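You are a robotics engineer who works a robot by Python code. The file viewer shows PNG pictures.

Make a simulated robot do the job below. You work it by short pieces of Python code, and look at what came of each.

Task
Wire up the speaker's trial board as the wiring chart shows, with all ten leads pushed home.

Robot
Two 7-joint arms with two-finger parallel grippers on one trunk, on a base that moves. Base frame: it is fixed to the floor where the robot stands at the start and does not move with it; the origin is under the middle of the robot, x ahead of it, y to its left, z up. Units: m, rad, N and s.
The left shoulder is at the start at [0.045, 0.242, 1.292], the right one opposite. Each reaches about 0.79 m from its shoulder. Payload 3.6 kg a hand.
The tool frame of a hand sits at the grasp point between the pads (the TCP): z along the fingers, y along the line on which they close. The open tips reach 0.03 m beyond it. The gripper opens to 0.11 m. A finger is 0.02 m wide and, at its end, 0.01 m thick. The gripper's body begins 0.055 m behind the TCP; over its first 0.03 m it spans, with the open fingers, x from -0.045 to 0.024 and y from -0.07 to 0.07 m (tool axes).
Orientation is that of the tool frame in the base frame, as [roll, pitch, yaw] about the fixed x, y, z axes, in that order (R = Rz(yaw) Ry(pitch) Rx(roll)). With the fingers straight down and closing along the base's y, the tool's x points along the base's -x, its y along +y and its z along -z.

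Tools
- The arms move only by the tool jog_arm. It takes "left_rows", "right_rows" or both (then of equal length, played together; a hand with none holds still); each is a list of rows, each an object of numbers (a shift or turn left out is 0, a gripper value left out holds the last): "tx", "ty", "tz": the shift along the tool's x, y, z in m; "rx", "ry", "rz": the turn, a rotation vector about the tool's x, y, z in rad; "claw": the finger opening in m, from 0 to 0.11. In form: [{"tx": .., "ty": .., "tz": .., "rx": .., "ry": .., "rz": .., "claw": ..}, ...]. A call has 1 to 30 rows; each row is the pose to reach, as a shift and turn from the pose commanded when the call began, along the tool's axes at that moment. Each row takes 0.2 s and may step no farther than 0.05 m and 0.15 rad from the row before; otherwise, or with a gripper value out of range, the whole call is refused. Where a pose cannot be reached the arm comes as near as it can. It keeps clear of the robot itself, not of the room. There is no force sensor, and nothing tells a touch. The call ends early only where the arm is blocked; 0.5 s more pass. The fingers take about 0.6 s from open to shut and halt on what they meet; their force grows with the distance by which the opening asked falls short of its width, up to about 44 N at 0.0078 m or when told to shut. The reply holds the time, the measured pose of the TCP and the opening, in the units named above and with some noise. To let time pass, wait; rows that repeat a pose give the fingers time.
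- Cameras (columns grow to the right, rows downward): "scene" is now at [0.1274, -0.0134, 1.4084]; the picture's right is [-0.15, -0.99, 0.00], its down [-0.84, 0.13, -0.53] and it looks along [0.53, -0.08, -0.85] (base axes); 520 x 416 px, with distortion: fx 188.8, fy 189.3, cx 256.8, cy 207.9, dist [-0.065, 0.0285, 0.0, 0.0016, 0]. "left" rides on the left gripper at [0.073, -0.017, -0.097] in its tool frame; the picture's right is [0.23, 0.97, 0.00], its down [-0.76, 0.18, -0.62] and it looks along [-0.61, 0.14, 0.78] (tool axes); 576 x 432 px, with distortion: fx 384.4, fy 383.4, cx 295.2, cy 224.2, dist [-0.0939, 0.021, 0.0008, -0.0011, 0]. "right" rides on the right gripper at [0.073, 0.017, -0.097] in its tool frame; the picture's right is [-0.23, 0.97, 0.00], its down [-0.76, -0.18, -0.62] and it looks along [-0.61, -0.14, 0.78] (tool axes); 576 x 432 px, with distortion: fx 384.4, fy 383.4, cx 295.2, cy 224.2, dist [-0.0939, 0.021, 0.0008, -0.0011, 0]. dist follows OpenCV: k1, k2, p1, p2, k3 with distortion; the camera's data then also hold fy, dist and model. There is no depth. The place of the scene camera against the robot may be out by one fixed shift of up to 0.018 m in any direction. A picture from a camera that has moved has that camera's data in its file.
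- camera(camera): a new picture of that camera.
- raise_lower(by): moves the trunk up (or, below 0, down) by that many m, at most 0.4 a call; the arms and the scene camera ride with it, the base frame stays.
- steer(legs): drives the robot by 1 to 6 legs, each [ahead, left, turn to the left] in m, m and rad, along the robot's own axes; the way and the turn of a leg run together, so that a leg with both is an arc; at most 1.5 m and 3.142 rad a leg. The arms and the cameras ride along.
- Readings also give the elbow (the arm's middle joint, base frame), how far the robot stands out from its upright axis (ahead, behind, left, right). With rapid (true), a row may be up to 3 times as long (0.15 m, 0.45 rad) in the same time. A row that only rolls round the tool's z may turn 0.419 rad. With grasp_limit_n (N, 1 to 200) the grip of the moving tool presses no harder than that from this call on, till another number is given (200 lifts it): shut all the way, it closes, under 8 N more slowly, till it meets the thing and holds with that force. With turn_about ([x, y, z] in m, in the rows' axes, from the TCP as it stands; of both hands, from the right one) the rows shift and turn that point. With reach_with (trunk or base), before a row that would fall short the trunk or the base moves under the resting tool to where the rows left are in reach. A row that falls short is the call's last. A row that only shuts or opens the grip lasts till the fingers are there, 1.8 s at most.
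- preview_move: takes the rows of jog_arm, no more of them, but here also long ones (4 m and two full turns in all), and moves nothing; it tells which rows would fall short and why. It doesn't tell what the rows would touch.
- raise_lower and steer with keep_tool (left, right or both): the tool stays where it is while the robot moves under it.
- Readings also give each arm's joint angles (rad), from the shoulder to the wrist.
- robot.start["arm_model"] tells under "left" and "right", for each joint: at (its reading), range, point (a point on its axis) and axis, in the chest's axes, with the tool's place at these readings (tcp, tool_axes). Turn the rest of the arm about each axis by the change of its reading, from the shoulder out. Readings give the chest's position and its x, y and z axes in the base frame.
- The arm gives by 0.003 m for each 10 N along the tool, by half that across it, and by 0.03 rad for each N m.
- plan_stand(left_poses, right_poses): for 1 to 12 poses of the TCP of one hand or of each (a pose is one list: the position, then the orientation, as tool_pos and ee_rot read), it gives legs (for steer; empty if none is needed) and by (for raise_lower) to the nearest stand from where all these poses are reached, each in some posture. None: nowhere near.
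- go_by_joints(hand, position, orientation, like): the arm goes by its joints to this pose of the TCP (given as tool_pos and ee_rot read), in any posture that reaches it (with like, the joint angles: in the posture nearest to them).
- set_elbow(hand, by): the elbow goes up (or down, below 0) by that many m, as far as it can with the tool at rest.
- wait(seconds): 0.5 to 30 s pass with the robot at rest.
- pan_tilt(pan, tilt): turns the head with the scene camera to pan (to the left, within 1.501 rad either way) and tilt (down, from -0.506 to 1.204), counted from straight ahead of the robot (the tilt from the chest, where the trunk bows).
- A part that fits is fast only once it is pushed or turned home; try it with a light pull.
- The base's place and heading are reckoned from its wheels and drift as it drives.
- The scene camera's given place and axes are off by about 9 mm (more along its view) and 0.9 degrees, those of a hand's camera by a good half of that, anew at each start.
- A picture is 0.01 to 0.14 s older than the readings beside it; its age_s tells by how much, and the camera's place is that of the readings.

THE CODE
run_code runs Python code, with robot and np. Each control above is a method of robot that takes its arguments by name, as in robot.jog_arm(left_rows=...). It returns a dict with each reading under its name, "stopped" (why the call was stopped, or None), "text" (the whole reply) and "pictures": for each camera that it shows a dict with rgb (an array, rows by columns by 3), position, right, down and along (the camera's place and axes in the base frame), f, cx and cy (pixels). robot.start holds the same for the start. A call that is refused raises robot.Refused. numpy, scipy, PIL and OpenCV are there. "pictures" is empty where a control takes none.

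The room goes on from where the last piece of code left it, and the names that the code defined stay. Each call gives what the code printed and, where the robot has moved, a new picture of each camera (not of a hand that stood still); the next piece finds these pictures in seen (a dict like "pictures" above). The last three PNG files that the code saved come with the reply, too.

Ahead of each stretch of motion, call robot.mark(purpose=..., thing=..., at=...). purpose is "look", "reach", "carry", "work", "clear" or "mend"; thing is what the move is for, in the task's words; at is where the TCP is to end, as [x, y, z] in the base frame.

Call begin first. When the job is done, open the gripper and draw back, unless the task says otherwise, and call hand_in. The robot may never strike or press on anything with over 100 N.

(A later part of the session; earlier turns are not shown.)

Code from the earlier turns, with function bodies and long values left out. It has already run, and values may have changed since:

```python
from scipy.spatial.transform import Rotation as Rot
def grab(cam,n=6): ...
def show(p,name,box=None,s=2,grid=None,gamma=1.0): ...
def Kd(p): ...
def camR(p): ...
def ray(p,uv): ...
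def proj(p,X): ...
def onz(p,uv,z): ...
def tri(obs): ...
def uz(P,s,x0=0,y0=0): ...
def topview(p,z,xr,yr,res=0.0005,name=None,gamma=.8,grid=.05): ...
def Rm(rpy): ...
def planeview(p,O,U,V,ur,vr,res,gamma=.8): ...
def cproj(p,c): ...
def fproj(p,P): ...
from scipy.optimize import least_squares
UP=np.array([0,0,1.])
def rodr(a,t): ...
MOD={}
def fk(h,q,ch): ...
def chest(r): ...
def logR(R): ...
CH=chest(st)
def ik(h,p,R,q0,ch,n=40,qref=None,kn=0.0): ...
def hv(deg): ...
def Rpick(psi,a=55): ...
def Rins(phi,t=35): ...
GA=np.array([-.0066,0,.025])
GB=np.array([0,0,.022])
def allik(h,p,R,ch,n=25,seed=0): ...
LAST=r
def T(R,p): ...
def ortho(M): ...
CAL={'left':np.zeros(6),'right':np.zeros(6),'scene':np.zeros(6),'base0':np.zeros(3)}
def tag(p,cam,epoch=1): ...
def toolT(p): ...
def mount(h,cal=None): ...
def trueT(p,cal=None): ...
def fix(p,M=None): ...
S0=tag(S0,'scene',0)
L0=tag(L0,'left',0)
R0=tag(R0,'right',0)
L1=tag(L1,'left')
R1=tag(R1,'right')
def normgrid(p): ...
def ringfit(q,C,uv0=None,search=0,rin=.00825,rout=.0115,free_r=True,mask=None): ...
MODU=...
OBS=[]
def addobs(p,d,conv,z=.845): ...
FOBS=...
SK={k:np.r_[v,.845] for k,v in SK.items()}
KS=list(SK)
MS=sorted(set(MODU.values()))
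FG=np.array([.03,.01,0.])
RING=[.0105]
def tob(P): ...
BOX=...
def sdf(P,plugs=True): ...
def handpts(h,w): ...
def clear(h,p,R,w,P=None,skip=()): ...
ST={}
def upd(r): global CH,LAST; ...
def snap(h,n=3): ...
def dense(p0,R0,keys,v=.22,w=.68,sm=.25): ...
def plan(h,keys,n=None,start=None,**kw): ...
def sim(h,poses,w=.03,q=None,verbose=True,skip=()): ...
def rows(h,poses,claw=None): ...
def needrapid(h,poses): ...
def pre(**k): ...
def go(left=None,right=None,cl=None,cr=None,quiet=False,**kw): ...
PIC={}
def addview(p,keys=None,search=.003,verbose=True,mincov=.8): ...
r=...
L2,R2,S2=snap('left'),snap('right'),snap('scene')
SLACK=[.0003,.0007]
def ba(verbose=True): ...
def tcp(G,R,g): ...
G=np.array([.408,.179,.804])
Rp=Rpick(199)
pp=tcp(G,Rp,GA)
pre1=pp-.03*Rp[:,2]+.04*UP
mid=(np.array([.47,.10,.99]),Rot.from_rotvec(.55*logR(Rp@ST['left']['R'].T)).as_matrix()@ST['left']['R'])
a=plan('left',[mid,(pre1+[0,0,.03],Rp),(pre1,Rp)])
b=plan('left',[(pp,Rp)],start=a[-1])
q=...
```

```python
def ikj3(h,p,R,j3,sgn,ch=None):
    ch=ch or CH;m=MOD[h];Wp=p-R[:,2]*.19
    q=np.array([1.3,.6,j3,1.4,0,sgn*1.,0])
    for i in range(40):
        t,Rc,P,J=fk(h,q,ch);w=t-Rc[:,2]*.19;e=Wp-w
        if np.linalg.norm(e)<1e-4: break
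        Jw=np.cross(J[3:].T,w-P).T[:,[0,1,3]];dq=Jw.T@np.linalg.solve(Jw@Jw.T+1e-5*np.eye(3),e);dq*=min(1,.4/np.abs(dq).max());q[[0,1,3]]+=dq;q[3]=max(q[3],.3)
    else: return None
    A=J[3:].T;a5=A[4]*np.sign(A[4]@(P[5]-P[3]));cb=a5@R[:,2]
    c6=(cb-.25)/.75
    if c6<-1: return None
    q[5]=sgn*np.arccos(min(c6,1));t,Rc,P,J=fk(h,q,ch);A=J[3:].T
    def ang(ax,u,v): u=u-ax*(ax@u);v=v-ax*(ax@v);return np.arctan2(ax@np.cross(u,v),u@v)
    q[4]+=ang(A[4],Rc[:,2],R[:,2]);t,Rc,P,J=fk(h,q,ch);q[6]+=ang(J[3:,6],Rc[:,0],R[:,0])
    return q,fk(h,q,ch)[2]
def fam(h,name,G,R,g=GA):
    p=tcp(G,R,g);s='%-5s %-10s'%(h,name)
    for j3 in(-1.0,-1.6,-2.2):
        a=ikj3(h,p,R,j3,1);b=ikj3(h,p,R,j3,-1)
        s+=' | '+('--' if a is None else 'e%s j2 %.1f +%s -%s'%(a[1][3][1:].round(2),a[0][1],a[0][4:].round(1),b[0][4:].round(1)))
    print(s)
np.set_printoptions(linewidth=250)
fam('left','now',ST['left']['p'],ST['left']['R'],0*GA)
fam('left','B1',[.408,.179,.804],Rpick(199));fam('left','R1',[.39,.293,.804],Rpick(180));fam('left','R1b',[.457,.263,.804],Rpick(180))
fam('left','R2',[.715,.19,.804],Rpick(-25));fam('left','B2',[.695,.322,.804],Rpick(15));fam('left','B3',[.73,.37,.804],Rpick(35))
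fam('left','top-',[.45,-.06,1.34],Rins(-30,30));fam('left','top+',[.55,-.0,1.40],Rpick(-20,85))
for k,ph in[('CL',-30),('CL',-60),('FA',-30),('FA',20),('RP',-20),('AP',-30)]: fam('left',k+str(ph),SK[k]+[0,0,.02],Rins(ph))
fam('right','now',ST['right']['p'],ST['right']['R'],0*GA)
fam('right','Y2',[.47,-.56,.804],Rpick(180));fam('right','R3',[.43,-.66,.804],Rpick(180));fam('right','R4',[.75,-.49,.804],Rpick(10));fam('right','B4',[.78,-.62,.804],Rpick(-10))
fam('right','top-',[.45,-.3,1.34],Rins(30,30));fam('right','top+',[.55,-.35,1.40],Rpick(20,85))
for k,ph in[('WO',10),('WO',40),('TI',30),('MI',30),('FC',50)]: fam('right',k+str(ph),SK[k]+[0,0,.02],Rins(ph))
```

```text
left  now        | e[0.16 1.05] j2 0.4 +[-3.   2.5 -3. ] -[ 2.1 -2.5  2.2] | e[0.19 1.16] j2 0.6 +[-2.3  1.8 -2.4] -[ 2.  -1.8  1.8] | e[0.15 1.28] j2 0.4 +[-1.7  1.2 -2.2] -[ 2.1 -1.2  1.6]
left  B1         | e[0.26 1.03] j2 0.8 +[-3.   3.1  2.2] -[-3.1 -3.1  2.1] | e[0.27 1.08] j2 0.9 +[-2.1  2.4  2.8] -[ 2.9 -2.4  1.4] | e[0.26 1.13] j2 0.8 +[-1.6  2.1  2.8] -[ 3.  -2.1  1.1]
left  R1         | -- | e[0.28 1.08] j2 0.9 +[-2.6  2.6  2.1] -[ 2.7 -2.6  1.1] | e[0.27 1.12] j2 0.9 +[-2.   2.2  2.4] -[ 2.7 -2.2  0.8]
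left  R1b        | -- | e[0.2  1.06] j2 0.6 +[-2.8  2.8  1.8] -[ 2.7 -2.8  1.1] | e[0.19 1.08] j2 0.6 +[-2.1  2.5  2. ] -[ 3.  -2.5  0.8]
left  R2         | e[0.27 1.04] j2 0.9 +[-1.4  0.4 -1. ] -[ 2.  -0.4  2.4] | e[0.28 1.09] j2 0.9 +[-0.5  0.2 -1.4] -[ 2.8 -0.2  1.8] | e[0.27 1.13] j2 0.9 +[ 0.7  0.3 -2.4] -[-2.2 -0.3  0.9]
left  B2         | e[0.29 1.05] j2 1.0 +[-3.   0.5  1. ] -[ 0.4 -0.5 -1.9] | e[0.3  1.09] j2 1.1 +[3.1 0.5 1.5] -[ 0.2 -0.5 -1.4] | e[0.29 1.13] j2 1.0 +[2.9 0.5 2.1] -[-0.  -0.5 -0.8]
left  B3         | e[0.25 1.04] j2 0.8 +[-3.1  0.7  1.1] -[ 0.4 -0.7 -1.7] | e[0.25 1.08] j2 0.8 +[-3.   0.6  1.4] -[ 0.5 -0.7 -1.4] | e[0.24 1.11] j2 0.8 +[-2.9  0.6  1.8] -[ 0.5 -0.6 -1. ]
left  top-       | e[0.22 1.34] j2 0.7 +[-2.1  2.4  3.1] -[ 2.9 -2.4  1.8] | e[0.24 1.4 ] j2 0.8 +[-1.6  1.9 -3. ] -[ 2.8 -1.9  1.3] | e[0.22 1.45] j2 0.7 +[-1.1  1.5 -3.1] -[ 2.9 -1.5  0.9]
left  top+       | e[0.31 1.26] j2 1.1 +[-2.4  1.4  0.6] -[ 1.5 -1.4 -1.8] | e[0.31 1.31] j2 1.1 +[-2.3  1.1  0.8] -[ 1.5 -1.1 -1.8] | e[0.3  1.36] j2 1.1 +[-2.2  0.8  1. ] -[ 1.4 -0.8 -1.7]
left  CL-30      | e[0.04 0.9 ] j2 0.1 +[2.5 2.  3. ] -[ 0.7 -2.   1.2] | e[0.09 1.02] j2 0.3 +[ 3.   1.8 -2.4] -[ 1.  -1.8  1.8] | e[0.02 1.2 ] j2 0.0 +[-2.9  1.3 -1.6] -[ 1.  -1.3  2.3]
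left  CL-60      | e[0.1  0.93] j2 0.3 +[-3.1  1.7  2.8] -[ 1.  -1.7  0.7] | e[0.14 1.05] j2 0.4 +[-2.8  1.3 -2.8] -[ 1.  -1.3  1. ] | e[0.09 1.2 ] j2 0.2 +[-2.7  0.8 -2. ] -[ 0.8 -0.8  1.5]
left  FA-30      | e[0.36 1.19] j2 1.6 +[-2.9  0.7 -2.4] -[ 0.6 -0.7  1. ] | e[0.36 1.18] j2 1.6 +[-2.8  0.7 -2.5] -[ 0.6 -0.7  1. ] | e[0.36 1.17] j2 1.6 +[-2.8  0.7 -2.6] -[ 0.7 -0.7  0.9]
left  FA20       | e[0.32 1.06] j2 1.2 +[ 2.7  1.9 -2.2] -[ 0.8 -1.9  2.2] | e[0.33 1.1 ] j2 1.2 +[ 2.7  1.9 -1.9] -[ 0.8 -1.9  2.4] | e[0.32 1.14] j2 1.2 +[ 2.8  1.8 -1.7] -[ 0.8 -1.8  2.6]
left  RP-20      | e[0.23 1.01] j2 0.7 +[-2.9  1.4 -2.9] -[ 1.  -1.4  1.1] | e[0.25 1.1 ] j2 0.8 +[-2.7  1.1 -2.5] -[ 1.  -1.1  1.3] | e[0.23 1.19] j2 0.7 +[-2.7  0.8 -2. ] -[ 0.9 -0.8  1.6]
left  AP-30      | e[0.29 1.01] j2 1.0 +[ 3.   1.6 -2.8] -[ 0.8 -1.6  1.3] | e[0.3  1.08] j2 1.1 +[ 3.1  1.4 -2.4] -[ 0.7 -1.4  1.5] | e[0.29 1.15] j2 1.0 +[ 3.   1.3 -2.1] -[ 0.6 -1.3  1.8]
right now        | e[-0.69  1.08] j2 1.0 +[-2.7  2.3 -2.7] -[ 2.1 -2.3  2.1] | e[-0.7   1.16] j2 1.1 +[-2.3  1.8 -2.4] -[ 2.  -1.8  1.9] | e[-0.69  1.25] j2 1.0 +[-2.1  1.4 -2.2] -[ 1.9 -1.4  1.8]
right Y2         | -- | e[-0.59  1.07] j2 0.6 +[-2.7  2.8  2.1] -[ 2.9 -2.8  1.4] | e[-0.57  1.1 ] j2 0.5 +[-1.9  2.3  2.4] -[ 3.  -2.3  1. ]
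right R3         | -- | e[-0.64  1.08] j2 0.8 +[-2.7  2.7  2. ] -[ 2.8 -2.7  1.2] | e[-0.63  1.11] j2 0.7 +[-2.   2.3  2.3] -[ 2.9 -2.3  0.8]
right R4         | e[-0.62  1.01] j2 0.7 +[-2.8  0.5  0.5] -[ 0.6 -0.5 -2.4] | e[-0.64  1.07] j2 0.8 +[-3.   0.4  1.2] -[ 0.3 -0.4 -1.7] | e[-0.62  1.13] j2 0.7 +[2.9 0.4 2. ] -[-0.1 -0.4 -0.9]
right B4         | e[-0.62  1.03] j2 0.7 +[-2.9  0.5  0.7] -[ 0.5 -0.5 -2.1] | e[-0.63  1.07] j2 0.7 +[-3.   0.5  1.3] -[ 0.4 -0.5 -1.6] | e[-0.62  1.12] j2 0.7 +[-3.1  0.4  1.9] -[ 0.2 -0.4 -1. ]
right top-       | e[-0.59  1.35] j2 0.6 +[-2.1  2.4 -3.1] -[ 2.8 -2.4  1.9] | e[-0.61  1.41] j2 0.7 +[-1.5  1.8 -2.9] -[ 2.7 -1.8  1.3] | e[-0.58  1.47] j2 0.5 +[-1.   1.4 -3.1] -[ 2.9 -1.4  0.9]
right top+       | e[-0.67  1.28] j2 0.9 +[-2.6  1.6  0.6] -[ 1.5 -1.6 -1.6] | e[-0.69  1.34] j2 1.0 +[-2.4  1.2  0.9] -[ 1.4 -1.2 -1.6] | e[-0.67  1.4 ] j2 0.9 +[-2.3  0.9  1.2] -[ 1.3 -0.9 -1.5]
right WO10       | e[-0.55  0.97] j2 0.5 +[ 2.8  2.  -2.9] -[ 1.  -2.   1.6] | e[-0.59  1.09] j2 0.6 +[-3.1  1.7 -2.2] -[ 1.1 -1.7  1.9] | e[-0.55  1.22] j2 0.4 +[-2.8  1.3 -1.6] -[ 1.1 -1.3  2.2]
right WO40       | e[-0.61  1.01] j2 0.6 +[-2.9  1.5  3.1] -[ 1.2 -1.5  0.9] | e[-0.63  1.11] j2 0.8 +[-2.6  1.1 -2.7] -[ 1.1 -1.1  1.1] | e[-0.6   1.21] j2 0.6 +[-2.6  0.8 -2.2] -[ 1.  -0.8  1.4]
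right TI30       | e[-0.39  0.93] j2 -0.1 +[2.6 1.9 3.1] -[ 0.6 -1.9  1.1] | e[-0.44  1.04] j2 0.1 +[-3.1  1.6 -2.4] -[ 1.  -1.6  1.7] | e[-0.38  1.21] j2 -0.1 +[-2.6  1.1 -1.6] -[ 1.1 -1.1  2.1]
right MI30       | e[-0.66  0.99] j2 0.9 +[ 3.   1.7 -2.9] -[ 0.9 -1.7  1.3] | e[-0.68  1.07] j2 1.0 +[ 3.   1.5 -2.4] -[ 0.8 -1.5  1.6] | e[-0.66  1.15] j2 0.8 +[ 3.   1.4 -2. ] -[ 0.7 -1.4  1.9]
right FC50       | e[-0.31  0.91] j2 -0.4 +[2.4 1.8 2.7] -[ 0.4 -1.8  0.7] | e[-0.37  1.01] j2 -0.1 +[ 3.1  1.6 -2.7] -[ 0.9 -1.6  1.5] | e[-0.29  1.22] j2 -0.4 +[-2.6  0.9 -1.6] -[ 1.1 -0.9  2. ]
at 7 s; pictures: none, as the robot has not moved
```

```python
def bestj5(h,G,R,g=GA,ch=None):
    p=tcp(G,R,g);b=(9,None)
    for j3 in np.arange(-2.4,-.9,.15):
        s=ikj3(h,p,R,j3,-1,ch)
        if s is None or abs(s[0][5])>2.8: continue
        v=s[0][4]%(2*np.pi)
        if v<b[0]: b=(v,j3)
    return '%.2f(%s)'%(b[0],b[1] and round(b[1],1))
for h,nm,G,hs in [('left','B1',[.408,.179,.804],(180,187,193,199)),('left','R1',[.39,.293,.804],(165,172,180)),('right','Y2',[.47,-.56,.804],(180,190,200)),('right','Y1',[.45,-.52,.804],(180,190,200)),('right','R3',[.43,-.66,.804],(180,190,200))]:
    for a in(45,50,55): print(nm,a,[(ps,bestj5(h,G,Rpick(ps,a))) for ps in hs])
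for G in([.45,-.06,1.34],[.5,-.06,1.34],[.42,.1,1.2],[.42,.15,1.0]):
    print(G,[(ph,t,bestj5('left',G,Rins(ph,t))) for ph,t in[(-30,30),(0,30),(20,30),(-30,45),(0,45),(0,10)]])
show(S2,'s.png',(110,120,220,215),9,10,.8);show(S2,'s2.png',(295,150,405,245),9,10,.8);
```

```text
B1 45 [(180, '2.54(-1.7)'), (187, '2.56(-1.5)'), (193, '2.58(-1.4)'), (199, '2.59(-1.4)')]
B1 50 [(180, '2.65(-1.7)'), (187, '2.68(-1.7)'), (193, '2.70(-1.5)'), (199, '2.71(-1.4)')]
B1 55 [(180, '2.77(-1.8)'), (187, '2.81(-1.7)'), (193, '2.83(-1.7)'), (199, '2.85(-1.5)')]
R1 45 [(165, '2.32(-1.7)'), (172, '2.39(-1.5)'), (180, '2.45(-1.4)')]
R1 50 [(165, '2.41(-1.8)'), (172, '2.48(-1.7)'), (180, '2.56(-1.5)')]
R1 55 [(165, '2.50(-1.8)'), (172, '2.58(-1.8)'), (180, '2.67(-1.7)')]
Y2 45 [(180, '2.61(-1.5)'), (190, '2.56(-1.7)'), (200, '2.49(-1.7)')]
Y2 50 [(180, '2.74(-1.7)'), (190, '2.68(-1.7)'), (200, '2.60(-1.8)')]
Y2 55 [(180, '2.90(-1.7)'), (190, '2.82(-1.8)'), (200, '2.72(-2.0)')]
Y1 45 [(180, '2.60(-1.5)'), (190, '2.57(-1.7)'), (200, '2.51(-1.8)')]
Y1 50 [(180, '2.72(-1.7)'), (190, '2.68(-1.8)'), (200, '2.63(-1.8)')]
Y1 55 [(180, '2.87(-1.8)'), (190, '2.81(-1.8)'), (200, '2.74(-2.0)')]
R3 45 [(180, '2.51(-1.4)'), (190, '2.43(-1.5)'), (200, '2.35(-1.7)')]
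R3 50 [(180, '2.62(-1.5)'), (190, '2.53(-1.7)'), (200, '2.44(-1.8)')]
R3 55 [(180, '2.75(-1.7)'), (190, '2.64(-1.8)'), (200, '2.53(-1.8)')]
[0.45, -0.06, 1.34] [(-30, 30, '2.77(-1.5)'), (0, 30, '2.78(-1.8)'), (20, 30, '2.87(-2.0)'), (-30, 45, '2.48(-1.4)'), (0, 45, '2.50(-1.8)'), (0, 10, '3.18(-1.8)')]
[0.5, -0.06, 1.34] [(-30, 30, '2.68(-1.4)'), (0, 30, '2.68(-1.7)'), (20, 30, '2.76(-1.8)'), (-30, 45, '2.37(-1.4)'), (0, 45, '2.38(-1.8)'), (0, 10, '3.11(-1.8)')]
[0.42, 0.1, 1.2] [(-30, 30, '2.61(-2.4)'), (0, 30, '2.49(-2.4)'), (20, 30, '2.48(-2.4)'), (-30, 45, '2.40(-1.1)'), (0, 45, '2.26(-2.4)'), (0, 10, '2.81(-2.4)')]
[0.42, 0.15, 1.0] [(-30, 30, '1.78(-1.1)'), (0, 30, '1.46(-1.1)'), (20, 30, '1.56(-1.1)'), (-30, 45, '1.44(-1.1)'), (0, 45, '0.64(-1.1)'), (0, 10, '2.07(-2.4)')]
at 7 s; pictures: s.png, s2.png
```

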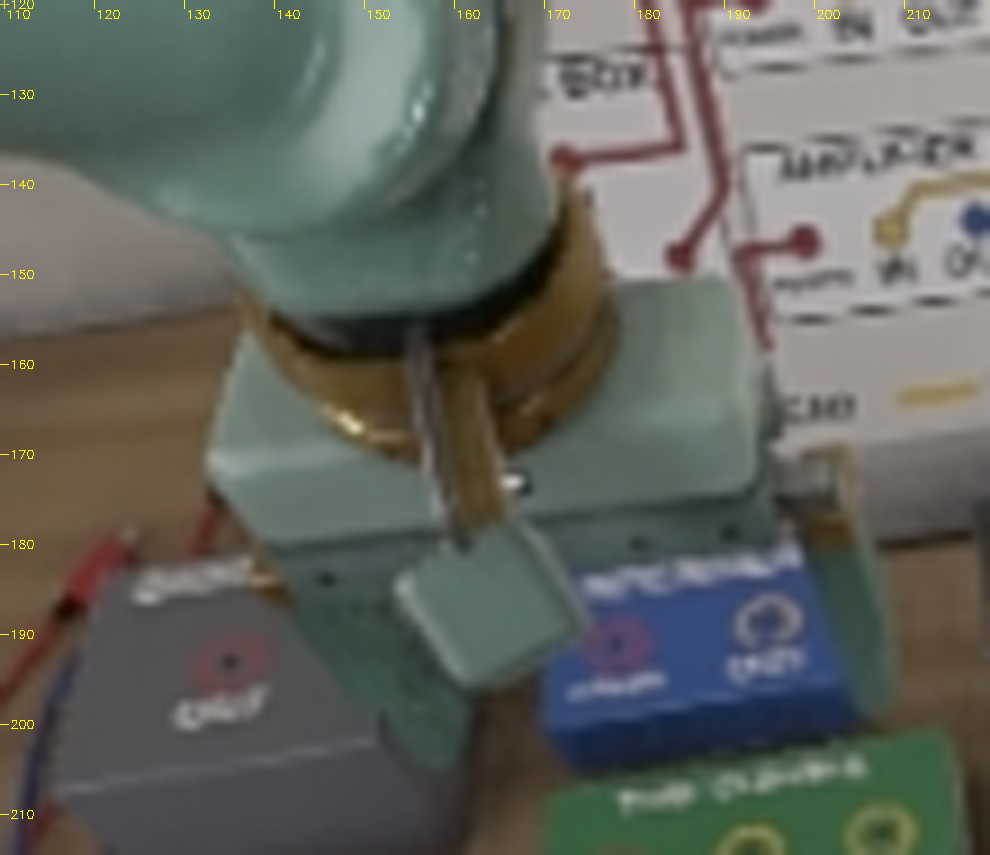

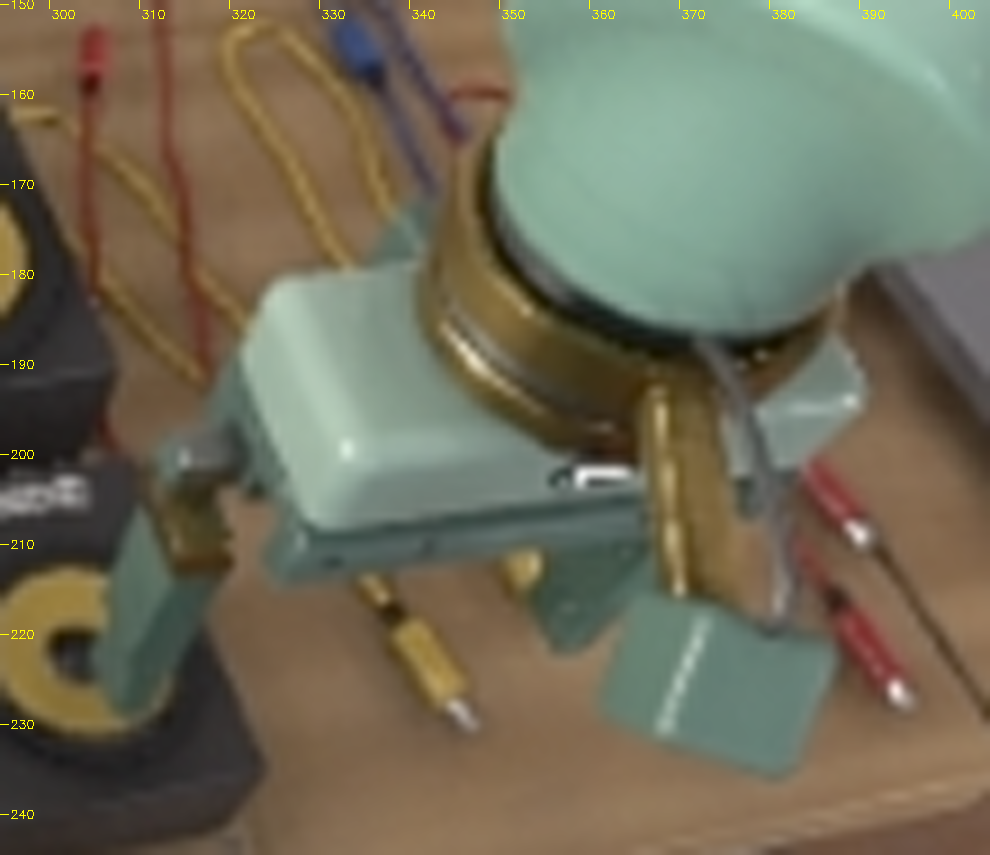

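```python
def handpts(h,w):
    g=lambda a,b,n:np.linspace(a,b,n);out={}
    out['finger']=np.array([(x,s*(w/2+t),z) for s in(-1,1) for x in(-.01,.01) for z in g(-.055,.03,12) for t in (0,.01 if z>.012 else .018)])
    out['body']=np.array([(x,y,z) for x in g(-.045,.024,4) for y in g(-.07,.07,11) for z in(-.055,-.07,-.085,-.11)])
    M=mount(h);out['cam']=np.array([M[:3,3]+M[:3,:3]@[x,y,z] for x in(-.02,0,.02) for y in(-.02,0,.02) for z in(-.025,.003)])
    return out
def ga(a,hc=.006):
    a=np.radians(a);return np.array([-.01+hc/np.sin(a)/2,0,.03-hc/np.cos(a)/2])
G=np.array([.408,.179,.804]);Rp=Rpick(196,50)
pp=tcp(G,Rp,ga(50));pre1=pp-.03*Rp[:,2]+.04*UP
for mp,f in [([.47,.10,.97],.5),([.46,.13,.95],.4)]:
    mid=(np.array(mp),Rot.from_rotvec(f*logR(Rp@ST['left']['R'].T)).as_matrix()@ST['left']['R'])
    a=plan('left',[mid,(pre1,Rp)]);q=sim('left',a,w=np.linspace(.11,.03,len(a)));pre(left=a)
    b=plan('left',[(pp,Rp)],start=a[-1]);q=sim('left',b,q=q,skip=('table',));pre(left=a+b)
Rb=Rins(40);g=tcp([.49,-.09,.98],Rb,GB)-.09*hv(40)
qb=ikj3('right',g,Rb,-1.6,-1)[0];print(qb,g)
q0=ST['right']['q']
for s in np.linspace(0,1,11):
    t,R,P,J=fk('right',q0+(qb-q0)*s,CH);print(t,R[:,2].round(2),clear('right',t,R,.11,P))
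```

```text
left n 13 err 0.0312 dq 0.25 margin 0.02 q [ 1.54  0.99 -1.93  1.29  2.84 -2.23  1.33] el [0.33 0.29 1.15] {'finger': (0.0276, 'F', 10), 'body': (0.0257, 'B', 10), 'cam': (0.1298, 'B', 12), 'wrist': (0.0764, 'B', 12), 'arm': (0.0381, 'wall', 12)}
preview: left hand would fall short: row 12, 13 (row 12: joint 5 at its end (1 is at the shoulder); short by 0.005 m and 0.035 rad; another posture of the arm reaches the last pose; with reach_with the robot looks for a place from which the rows are in reach)
left n 7 err 0.0296 dq 0.10 margin 0.02 q [ 1.32  0.94 -1.78  1.24  2.73 -2.17  1.28] el [0.33 0.28 1.11] {'finger': (0.0197, 'F', 6), 'body': (0.0004, 'F', 6), 'cam': (0.0926, 'B', 6), 'wrist': (0.0381, 'B', 6), 'arm': (0.0386, 'wall', 0)}
preview: left hand would fall short: row 12, 13, 14, 15 (row 12: joint 5 at its end (1 is at the shoulder); short by 0.005 m and 0.035 rad; another posture of the arm reaches the last pose; with reach_with the robot looks for a place from which the rows are in reach)
left n 14 err 0.0313 dq 0.47 margin 0.02 q [ 1.31  1.01 -1.55  1.29  2.84 -2.46  1.55] el [0.31 0.29 1.12] {'finger': (0.0282, 'F', 10), 'body': (0.0261, 'B', 13), 'cam': (0.1298, 'B', 13), 'wrist': (0.0764, 'B', 13), 'arm': (0.0336, 'wall', 7)}
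preview: left hand would fall short: row 13, 14 (row 13: joint 5 at its end (1 is at the shoulder); short by 0.004 m and 0.035 rad; another posture of the arm reaches the last pose; with reach_with the robot looks for a place from which the rows are in reach)
left n 7 err 0.0296 dq 0.06 margin 0.02 q [ 1.17  0.95 -1.54  1.24  2.71 -2.31  1.4 ] el [0.31 0.28 1.09] {'finger': (0.0197, 'F', 6), 'body': (0.0004, 'F', 6), 'cam': (0.0926, 'B', 6), 'wrist': (0.0381, 'B', 6), 'arm': (0.0352, 'wall', 0)}
preview: left hand would fall short: row 13, 14, 15, 16 (row 13: joint 5 at its end (1 is at the shoulder); short by 0.004 m and 0.035 rad; another posture of the arm reaches the last pose; with reach_with the robot looks for a place from which the rows are in reach)
[ 1.5557  0.2551 -1.6     2.342   1.3906 -1.831   1.967 ] [ 0.4114 -0.156   0.998 ]
[ 0.4089 -0.4296  0.9542] [-0. -0. -1.] {'finger': (0.0671, 'M'), 'body': (0.152, 'M'), 'cam': (0.1899, 'M'), 'wrist': (0.1852, 'M'), 'arm': (0.2192, 'M')}
[ 0.3794 -0.3473  0.9661] [-0.16  0.32 -0.94] {'finger': (0.0675, 'M'), 'body': (0.132, 'M'), 'cam': (0.2217, 'M'), 'wrist': (0.1875, 'M'), 'arm': (0.2189, 'M')}
[ 0.3475 -0.2721  1.0034] [-0.31  0.6  -0.74] {'finger': (0.1286, 'M'), 'body': (0.1437, 'M'), 'cam': (0.2619, 'M'), 'wrist': (0.1954, 'M'), 'arm': (0.219, 'M')}
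[ 0.3293 -0.211   1.0579] [-0.39  0.8  -0.45] {'finger': (0.1877, 'A'), 'body': (0.1908, 'M'), 'cam': (0.2947, 'M'), 'wrist': (0.2072, 'M'), 'arm': (0.2194, 'M')}
[ 0.3348 -0.1653  1.1124] [-0.33  0.93 -0.17] {'finger': (0.2183, 'A'), 'body': (0.2071, 'M'), 'cam': (0.3048, 'M'), 'wrist': (0.2192, 'M'), 'arm': (0.22, 'M')}
[ 0.3621 -0.1326  1.1478] [-0.14  0.99  0.01] {'finger': (0.2269, 'A'), 'body': (0.2165, 'M'), 'cam': (0.2834, 'O'), 'wrist': (0.2269, 'M'), 'arm': (0.2209, 'M')}
[ 0.3989 -0.111   1.1519] [0.1  0.99 0.03] {'finger': (0.2251, 'A'), 'body': (0.2265, 'A'), 'cam': (0.2314, 'O'), 'wrist': (0.2282, 'M'), 'arm': (0.2214, 'M')}
[ 0.4287 -0.101   1.1251] [ 0.31  0.94 -0.12] {'finger': (0.2103, 'A'), 'body': (0.2115, 'A'), 'cam': (0.2008, 'C'), 'wrist': (0.231, 'M'), 'arm': (0.2217, 'M')}
[ 0.4401 -0.1054  1.079 ] [ 0.44  0.82 -0.37] {'finger': (0.1831, 'A'), 'body': (0.2042, 'A'), 'cam': (0.1794, 'C'), 'wrist': (0.2264, 'M'), 'arm': (0.2208, 'M')}
[ 0.4316 -0.1252  1.0316] [ 0.46  0.62 -0.63] {'finger': (0.1479, 'A'), 'body': (0.1948, 'A'), 'cam': (0.1759, 'C'), 'wrist': (0.222, 'M'), 'arm': (0.2211, 'M')}
[ 0.4114 -0.1559  0.9981] [ 0.44  0.37 -0.82] {'finger': (0.1162, 'A'), 'body': (0.182, 'A'), 'cam': (0.1871, 'C'), 'wrist': (0.2177, 'A'), 'arm': (0.2195, 'M')}
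at 7 s; pictures: scene
```

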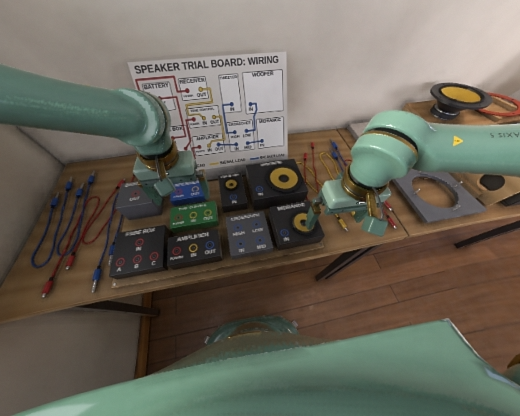

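```python
Rp=Rpick(199,50);pp=tcp(G,Rp,ga(50));Rq=Rpick(199,36);pre1=tcp(G+[.008,.003,.055],Rq,ga(50))
mid=(np.array([.465,.09,.96]),Rot.from_rotvec(.5*logR(Rq@ST['left']['R'].T)).as_matrix()@ST['left']['R'])
a=plan('left',[mid,(pre1,Rq)]);q=sim('left',a,w=np.linspace(.11,.03,len(a)))
b=plan('left',[(pp,Rp)],start=a[-1]);q=sim('left',b,q=q,skip=('table',))
t=robot.preview_move(left_rows=rows('left',a+b))['text'];print(t)
if t.startswith('every'):
    robot.mark(purpose='reach',thing='blue speaker lead (crossover LOW to woofer IN)',at=pp.tolist())
    go(left=a,cl=np.linspace(.1,.03,len(a)))
    addview(PIC['left'],search=.005);show(PIC['left'],'l.png',(0,0,576,340),2.5,50,.8)
```

```text
left n 12 err 0.0000 dq 0.12 margin 0.22 q [ 1.9   1.06 -2.35  1.61  2.62 -1.72  1.17] el [0.31 0.31 1.2 ] {'finger': (0.0219, 'F', 9), 'body': (0.0482, 'B', 10), 'cam': (0.1562, 'B', 11), 'wrist': (0.0968, 'B', 11), 'arm': (0.0217, 'wall', 10)}
left n 7 err 0.0001 dq 0.11 margin 0.02 q [ 1.54  0.89 -2.19  1.24  2.84 -1.94  1.09] el [0.35 0.27 1.14] {'finger': (0.0204, 'F', 5), 'body': (0.0043, 'F', 6), 'cam': (0.0932, 'B', 6), 'wrist': (0.0443, 'B', 6), 'arm': (0.0224, 'wall', 0)}
every row is in reach
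STOPPED stopped in row 10 (left hand): the arm was blocked; the commanded pose is now the measured one
left t 9.1 p [0.4517 0.1217 0.9315] err mm [ 26.2 -63.5  48.4] rot mrad [  26.4 -201.2  -95.7] w 0.0429 q [ 1.95  1.06 -2.16  1.84  2.47 -1.69  1.38] el [0.31 0.3  1.21] rd [-0.4 -0.2 -0.4]
["left joints allow a turn about the tool's z of: [5.236, -1.745]", 'stopped in row 10 (left hand): the arm was blocked; the commanded pose is now the measured one']
left [('FA', [-0.0, 1.1], 1.005), ('FB', [-0.5, 0.8], 1.003), ('FC', [-0.9, 0.8], 1.003), ('FIN', [-0.9, 0.8], 1.006)]
at 9 s; pictures: scene, left, l.png
```

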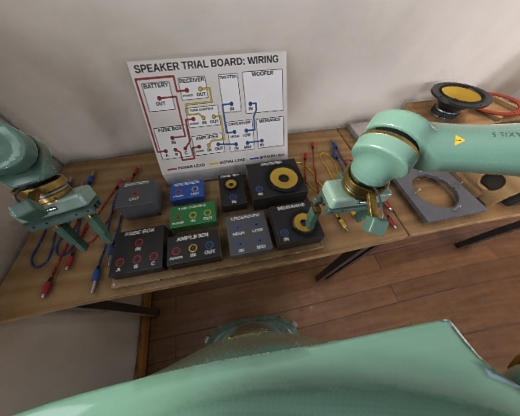

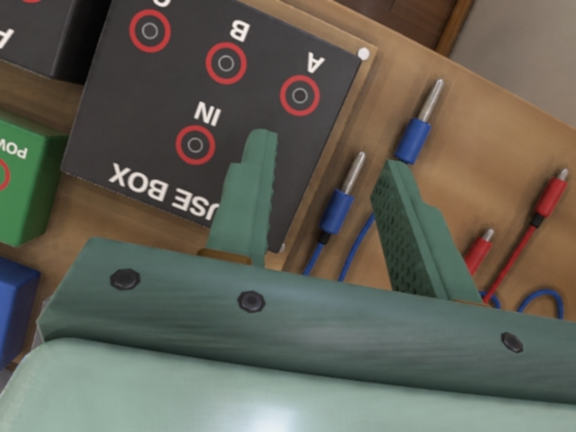

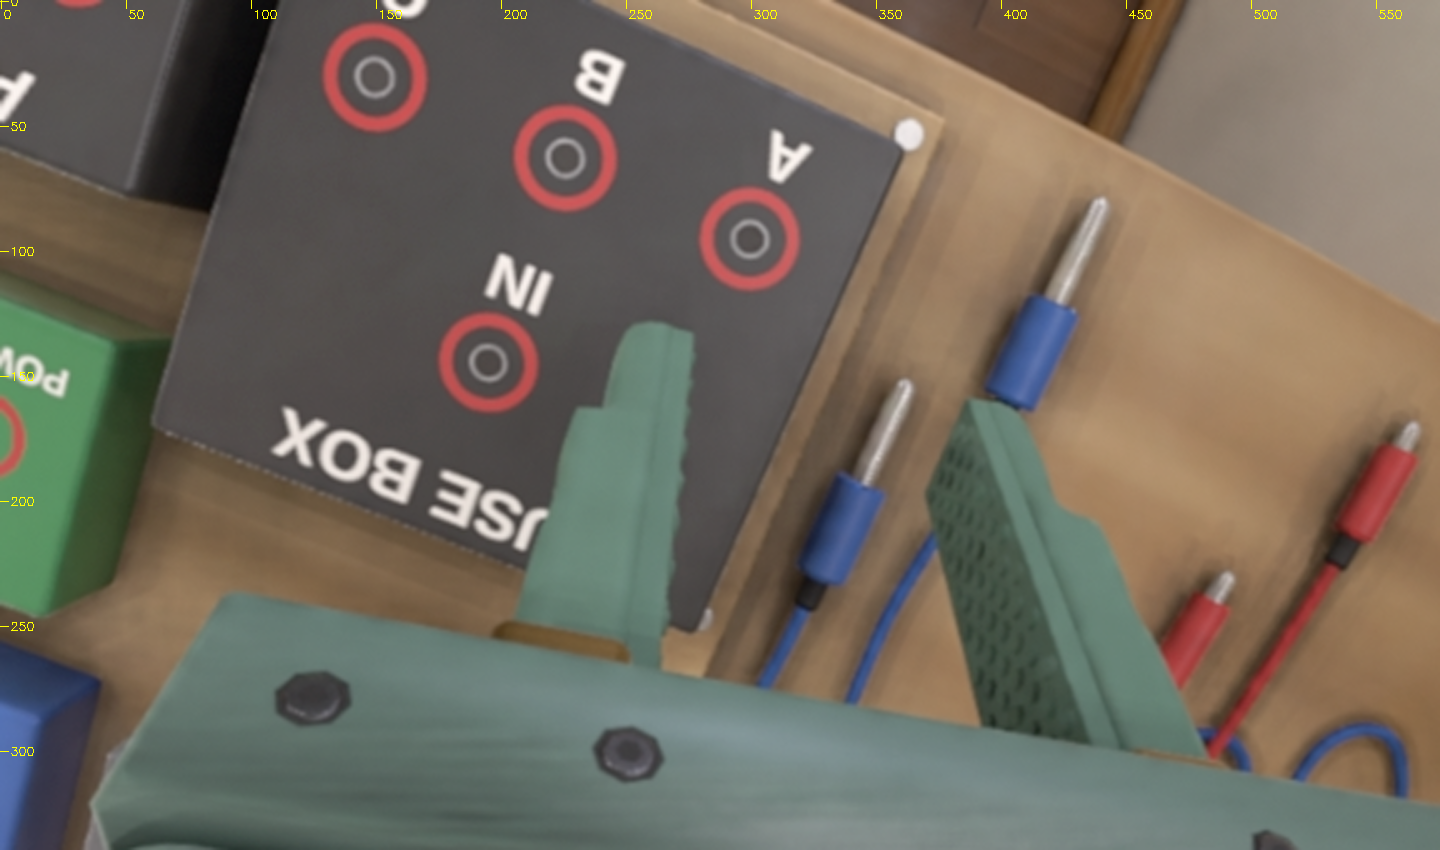

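```python
print(LAST['text'])
robot.mark(purpose='look',thing='left elbow and the wall',at=ST['left']['p'].tolist())
r=robot.pan_tilt(pan=1.0,tilt=0.35);upd(r)
S3=snap('scene');show(S3,'s.png',None,3,20,.8)
t,R,P,J=fk('left',ST['left']['q'],CH);print(P)
```

```text
t: 9.1
left_tool_pos: [0.4513, 0.1215, 0.9311]
left_ee_rot: [-3.108, -0.428, -2.926]
left_grip_width: 0.0429
left_joint angles: [1.951, 1.058, -2.159, 1.843, 2.471, -1.693, 1.379]
left_elbow: [0.312, 0.3025, 1.2139]
right_tool_pos: [0.4102, -0.4298, 0.9538]
right_ee_rot: [-3.141, -0.005, -3.138]
right_grip_width: 0.1099
right_joint angles: [1.539, 1.079, -1.564, 2.396, -2.321, 1.861, -2.41]
right_elbow: [0.3121, -0.7025, 1.1583]
left joints allow a turn about the tool's z of: [5.236, -1.745]
trunk travel left (down, up): [-0.306, 0.457]
robot x, y, heading: [0.0711, -0.2016, -0.0]
stands out: [0.519, 0.312, 0.576, 0.565]
chest position: [0.1202, -0.1995, 1.1913]
chest axes: [[0.9897, 0.0032, -0.1429], [-0.0031, 1.0, 0.0006], [0.1429, -0.0002, 0.9897]]
head pan, tilt: [-0.155, 1.007]
stopped in row 10 (left hand): the arm was blocked; the commanded pose is now the measured one
[[ 0.1388 -0.0256  1.1888]
 [ 0.1386  0.0424  1.1889]
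 [ 0.1829  0.1241  1.1998]
 [ 0.3109  0.3028  1.2142]
 [ 0.3932  0.2666  1.1791]
 [ 0.526   0.1442  1.1033]
 [ 0.5041  0.1375  1.0533]]
at 11 s; pictures: scene, s.png
```

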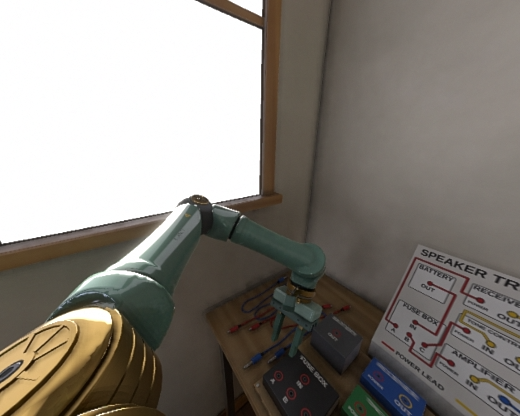

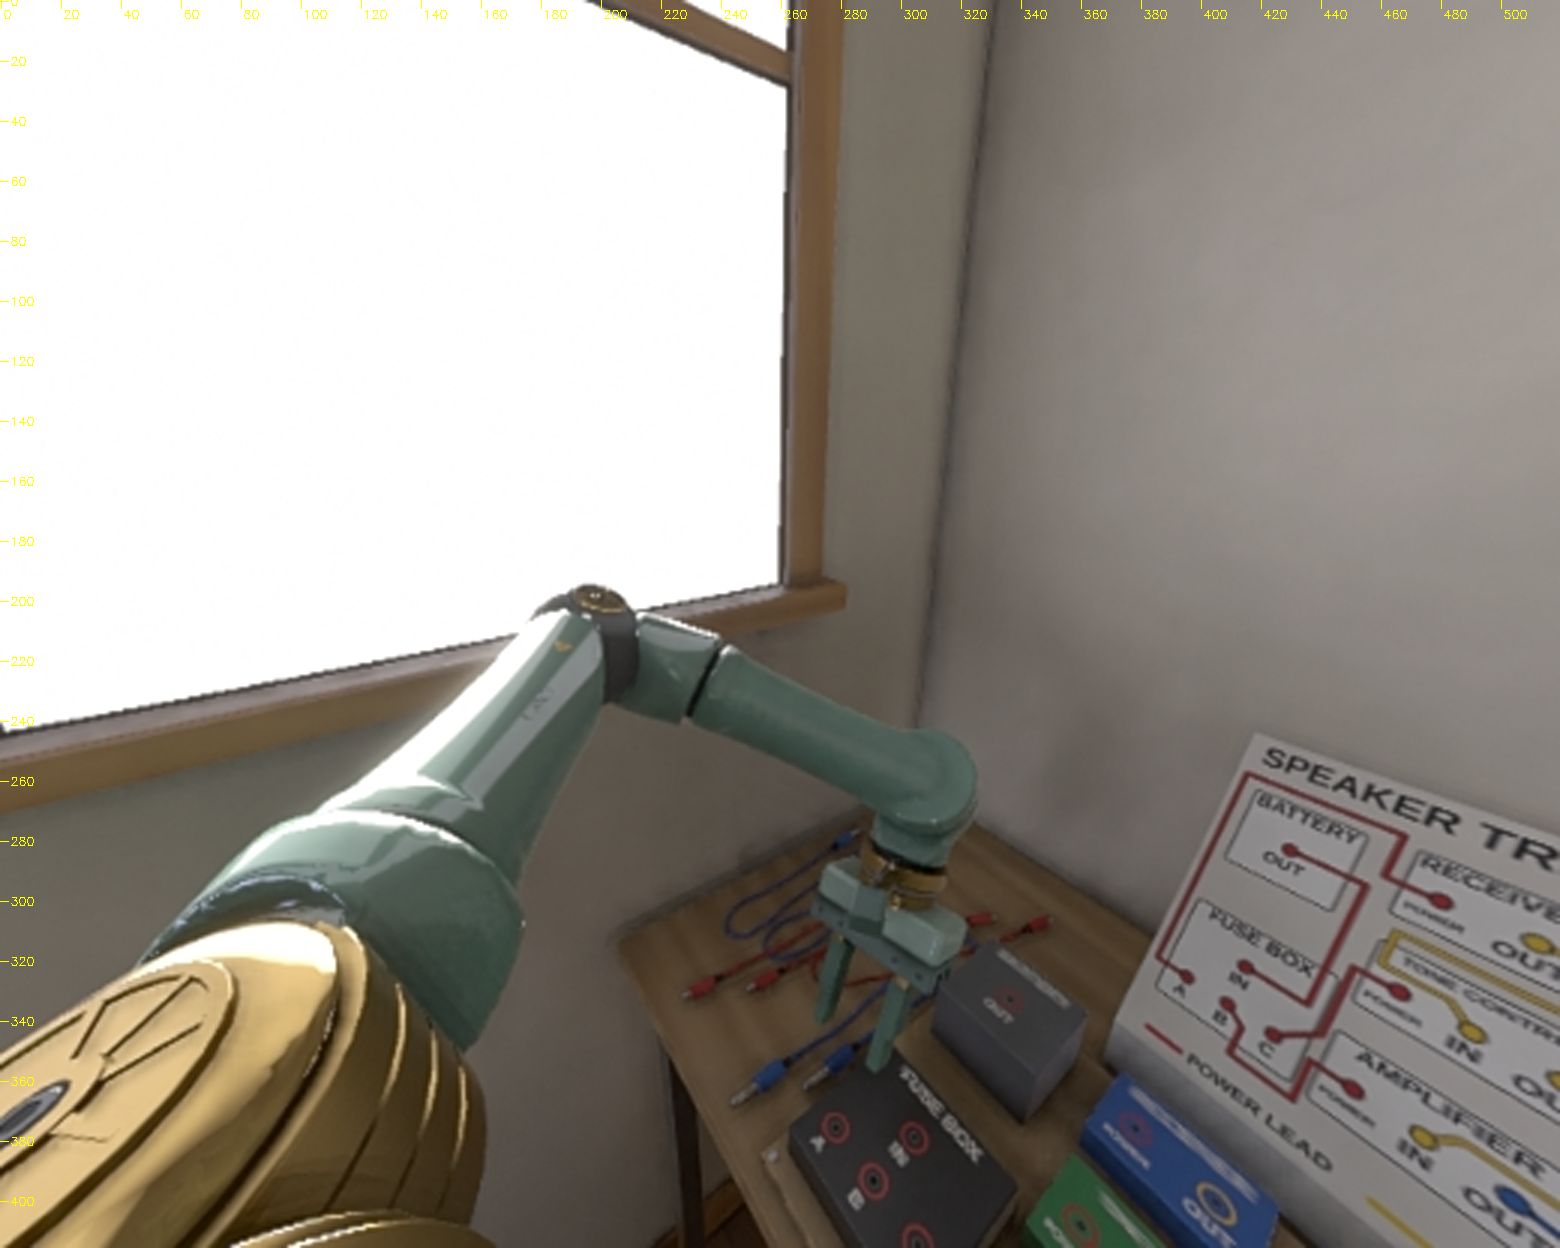

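```python
show(S3,'a.png',(0,170,300,290),5,10,.8);show(S0,'b.png',(0,70,90,200),7,10,.8)
s3=fix(S3);s0=fix(S0)
def edgeplane(p,a,b):
    o,v=ray(p,a);_,w=ray(p,b);n=np.cross(v,w);return n/np.linalg.norm(n),o
def inter(A,B,x=.45):
    M=np.array([A[0][1:],B[0][1:]]);return np.linalg.solve(M,[A[0]@A[1]-A[0][0]*x,B[0]@B[1]-B[0][0]*x])
A=edgeplane(s3,(0,270),(281,203));B=edgeplane(s0,(0,188),(55,116));print([inter(A,B,x) for x in(.2,.45,.65)])
A=edgeplane(s3,(0,255),(281,195.5));B=edgeplane(s0,(0,165),(47,108));print([inter(A,B,x) for x in(.2,.45,.65)])
print(tri([(s3,(204.5,314)),(s0,(116.5,274.5))]))
```

```text
[array([0.3282, 1.1857]), array([0.3267, 1.1912]), array([0.3255, 1.1956])]
[array([0.2748, 1.2317]), array([0.2806, 1.234 ]), array([0.2853, 1.2358])]
(array([0.3216, 0.3788, 0.8291]), [np.float64(0.005012986707521705), np.float64(0.005012986707521695)])
at 11 s; pictures: a.png, b.png
```

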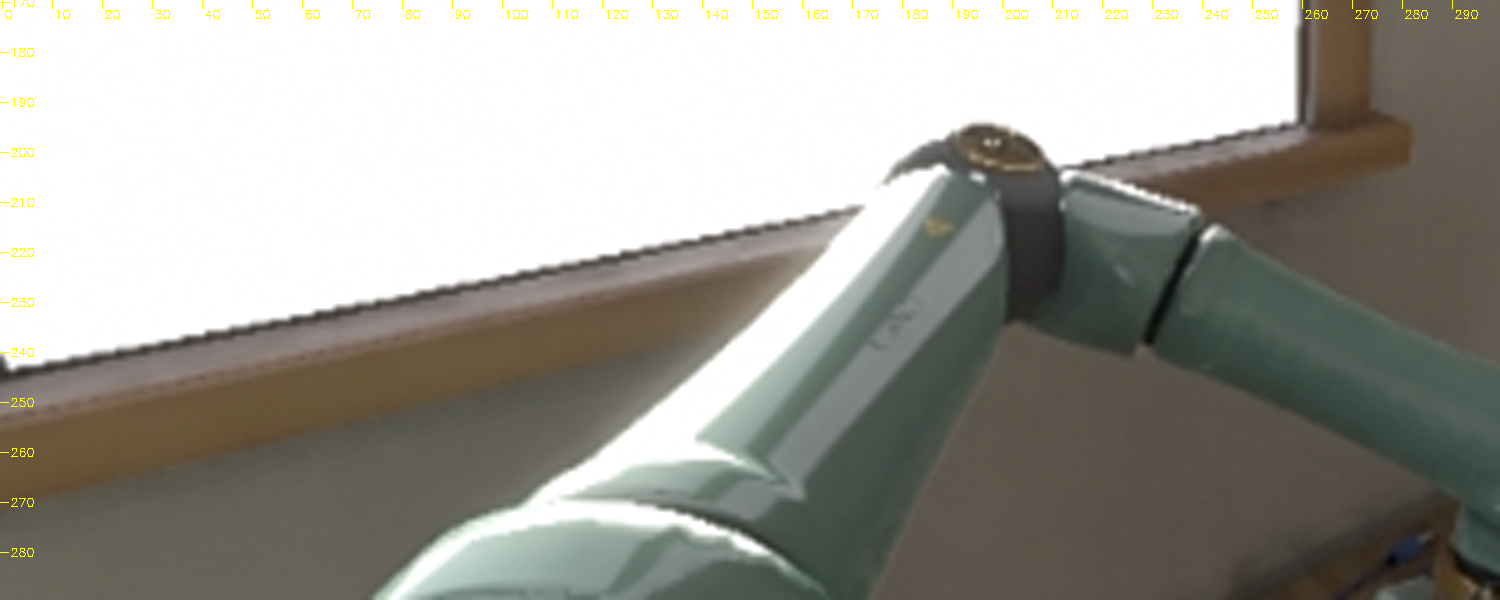

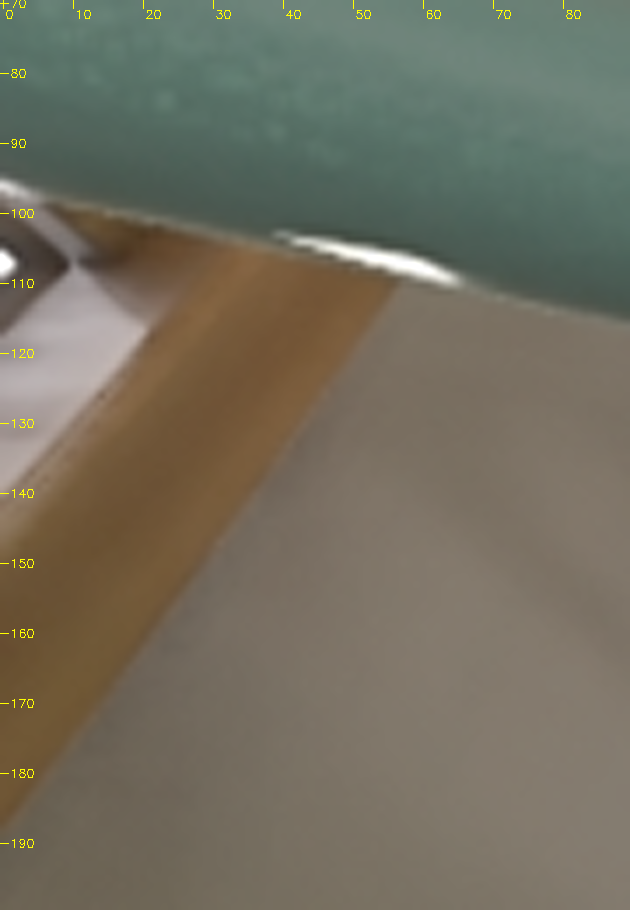

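```python
A=edgeplane(s3,(0,269.5),(281,202));B=edgeplane(s0,(0,187.5),(57,109.5));print([inter(A,B,x) for x in(.2,.45,.65)])
A=edgeplane(s3,(0,254),(281,194.5));B=edgeplane(s0,(0,145),(36,105.5));print([inter(A,B,x) for x in(.2,.45,.65)])
print(tri([(s3,(261.5,194)),(s0,(9.7,107.3))]))
print(onz(s3,(204.5,314),.797),onz(s0,(116.5,274.5),.797),onz(s3,(300,262),.797))
print(s3['position'],s0['position'])
for k,uv in [('FA',(278,375.5)),('FB',(290.7,393.3)),('FIN',(304.5,379)),('BO',(336.5,333))]: print(k,fproj(s3,SK[k]),uv)
for y in(.36,.38,.40,.42):
    o,v=ray(s3,(281,194.5));o2,v2=ray(s3,(281,202));o3,v3=ray(s3,(0,254));print(y,o+v*(y-o[1])/v[1],o2+v2*(y-o2[1])/v2[1],o3+v3*(y-o3[1])/v3[1])
print(fproj(s3,ST['left']['el']))
```

```text
[array([0.3101, 1.1955]), array([0.3214, 1.1962]), array([0.3305, 1.1969])]
[array([0.3284, 1.2126]), array([0.328 , 1.2181]), array([0.3276, 1.2224])]
(array([0.5617, 0.4024, 1.204 ]), [np.float64(0.003725921448292591), np.float64(0.003725921448292412)])
[0.3318 0.4117 0.797 ] [0.3276 0.3966 0.797 ] [0.8428 0.4529 0.797 ]
[ 0.219  -0.0984  1.3797] [ 0.1294 -0.0213  1.4085]
FA [278.8646 380.0536] (278, 375.5)
FB [291.7905 398.3852] (290.7, 393.3)
FIN [305.6579 383.3989] (304.5, 379)
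BO [337.6316 336.0616] (336.5, 333)
0.36 [0.6118 0.36   1.209 ] [0.6136 0.36   1.1828] [0.0004 0.36   1.1961]
0.38 [0.6289 0.38   1.2015] [0.6308 0.38   1.1742] [-0.0091  0.38    1.1881]
0.4 [0.6461 0.4    1.1941] [0.648  0.4    1.1656] [-0.0187  0.4     1.1801]
0.42 [0.6632 0.42   1.1866] [0.6652 0.42   1.157 ] [-0.0282  0.42    1.1721]
[194.0112 217.6702]
at 11 s; pictures: none, as the robot has not moved
```

```python
def elmax(h,p,R,ch):
    S=fk(h,ST[h]['q'],ch)[2][1];W=p-R[:,2]*.19;d=np.linalg.norm(W-S);u=(W-S)/d;a,b=.3135,.296
    d1=(a*a-b*b+d*d)/2/d;rho=np.sqrt(max(a*a-d1*d1,0));return round(d,3),round(S[1]+u[1]*d1+rho*np.sqrt(1-u[1]**2),3)
t,R,P,J=fk('left',ST['left']['q'],CH);print(np.linalg.norm(P[3]-P[1]),np.linalg.norm(t-R[:,2]*.19-P[3]),elmax('left',t,R,CH))
L=[('B1pre',G+[.008,.003,.055],Rpick(199,36)),('B1',G,Rpick(199,50)),('R1',[.392,.293,.804],Rpick(180,50)),('R1pre',[.40,.293,.86],Rpick(180,36)),('R1b',[.457,.263,.804],Rpick(180,50)),('R2',[.715,.19,.804],Rpick(-20)),('B2',[.695,.322,.804],Rpick(15)),('B3',[.73,.37,.804],Rpick(35)),('B3a',[.665,.392,.804],Rpick(40)),('up',[.45,.17,1.05],Rins(0,0)),('top',[.5,-.1,1.34],Rins(-20,40)),('FA',SK['FA']+[0,0,.02],Rins(-10))]
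for dx,dy in[(0,0),(.0,-.07),(.03,-.07),(.05,-.07),(.04,-.09)]:
    ch=(CH[0]+[dx,dy,0],CH[1]);print(dx,dy)
    print('  ',[(n,*map(float,elmax('left',tcp(g_,R,ga(50)),R,ch)),bestj5('left',g_,R,ga(50),ch)[:4]) for n,g_,R in L])
```

```text
0.31334678453803316 0.28943116076170394 (np.float64(0.41), np.float64(0.315))
0 0
   [('B1pre', 0.457, 0.322, '2.56'), ('B1', 0.522, 0.287, '2.72'), ('R1', 0.541, 0.296, '2.57'), ('R1pre', 0.482, 0.333, '2.46'), ('R1b', 0.581, 0.242, '2.63'), ('R2', 0.529, 0.289, '1.70'), ('B2', 0.522, 0.305, '0.03'), ('B3', 0.566, 0.264, '0.40'), ('B3a', 0.527, 0.303, '0.39'), ('up', 0.34, 0.346, '2.44'), ('top', 0.397, 0.217, '2.43'), ('FA', 0.227, 0.354, '0.47')]
0.0 -0.07
   [('B1pre', 0.489, 0.259, '2.58'), ('B1', 0.551, 0.222, '2.74'), ('R1', 0.577, 0.219, '2.40'), ('R1pre', 0.522, 0.263, '2.40'), ('R1b', 0.611, 0.122, '9.00'), ('R2', 0.56, 0.22, '2.33'), ('B2', 0.557, 0.233, '0.01'), ('B3', 0.598, 0.178, '0.62'), ('B3a', 0.562, 0.23, '0.39'), ('up', 0.372, 0.283, '2.46'), ('top', 0.387, 0.195, '2.48'), ('FA', 0.259, 0.284, '0.34')]
0.03 -0.07
   [('B1pre', 0.465, 0.269, '2.54'), ('B1', 0.528, 0.239, '2.70'), ('R1', 0.556, 0.24, '2.43'), ('R1pre', 0.5, 0.273, '2.38'), ('R1b', 0.587, 0.193, '2.43'), ('R2', 0.538, 0.238, '2.30'), ('B2', 0.537, 0.249, '0.02'), ('B3', 0.575, 0.212, '0.38'), ('B3a', 0.542, 0.247, '0.30'), ('up', 0.347, 0.286, '2.52'), ('top', 0.37, 0.201, '2.55'), ('FA', 0.243, 0.281, '0.07')]
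0.05 -0.07
   [('B1pre', 0.45, 0.275, '2.52'), ('B1', 0.514, 0.249, '2.67'), ('R1', 0.542, 0.251, '2.42'), ('R1pre', 0.486, 0.278, '2.37'), ('R1b', 0.572, 0.213, '2.49'), ('R2', 0.524, 0.248, '2.31'), ('B2', 0.523, 0.258, '0.04'), ('B3', 0.561, 0.228, '0.29'), ('B3a', 0.528, 0.256, '0.26'), ('up', 0.332, 0.286, '2.52'), ('top', 0.36, 0.205, '2.59'), ('FA', 0.234, 0.279, '0.02')]
0.04 -0.09
   [('B1pre', 0.469, 0.253, '2.53'), ('B1', 0.531, 0.224, '2.68'), ('R1', 0.561, 0.223, '2.37'), ('R1pre', 0.507, 0.255, '2.36'), ('R1b', 0.59, 0.177, '2.35'), ('R2', 0.542, 0.223, '2.45'), ('B2', 0.542, 0.232, '0.11'), ('B3', 0.579, 0.196, '0.30'), ('B3a', 0.547, 0.23, '0.24'), ('up', 0.352, 0.266, '2.50'), ('top', 0.364, 0.195, '2.58'), ('FA', 0.251, 0.257, '0.04')]
at 11 s; pictures: none, as the robot has not moved
```

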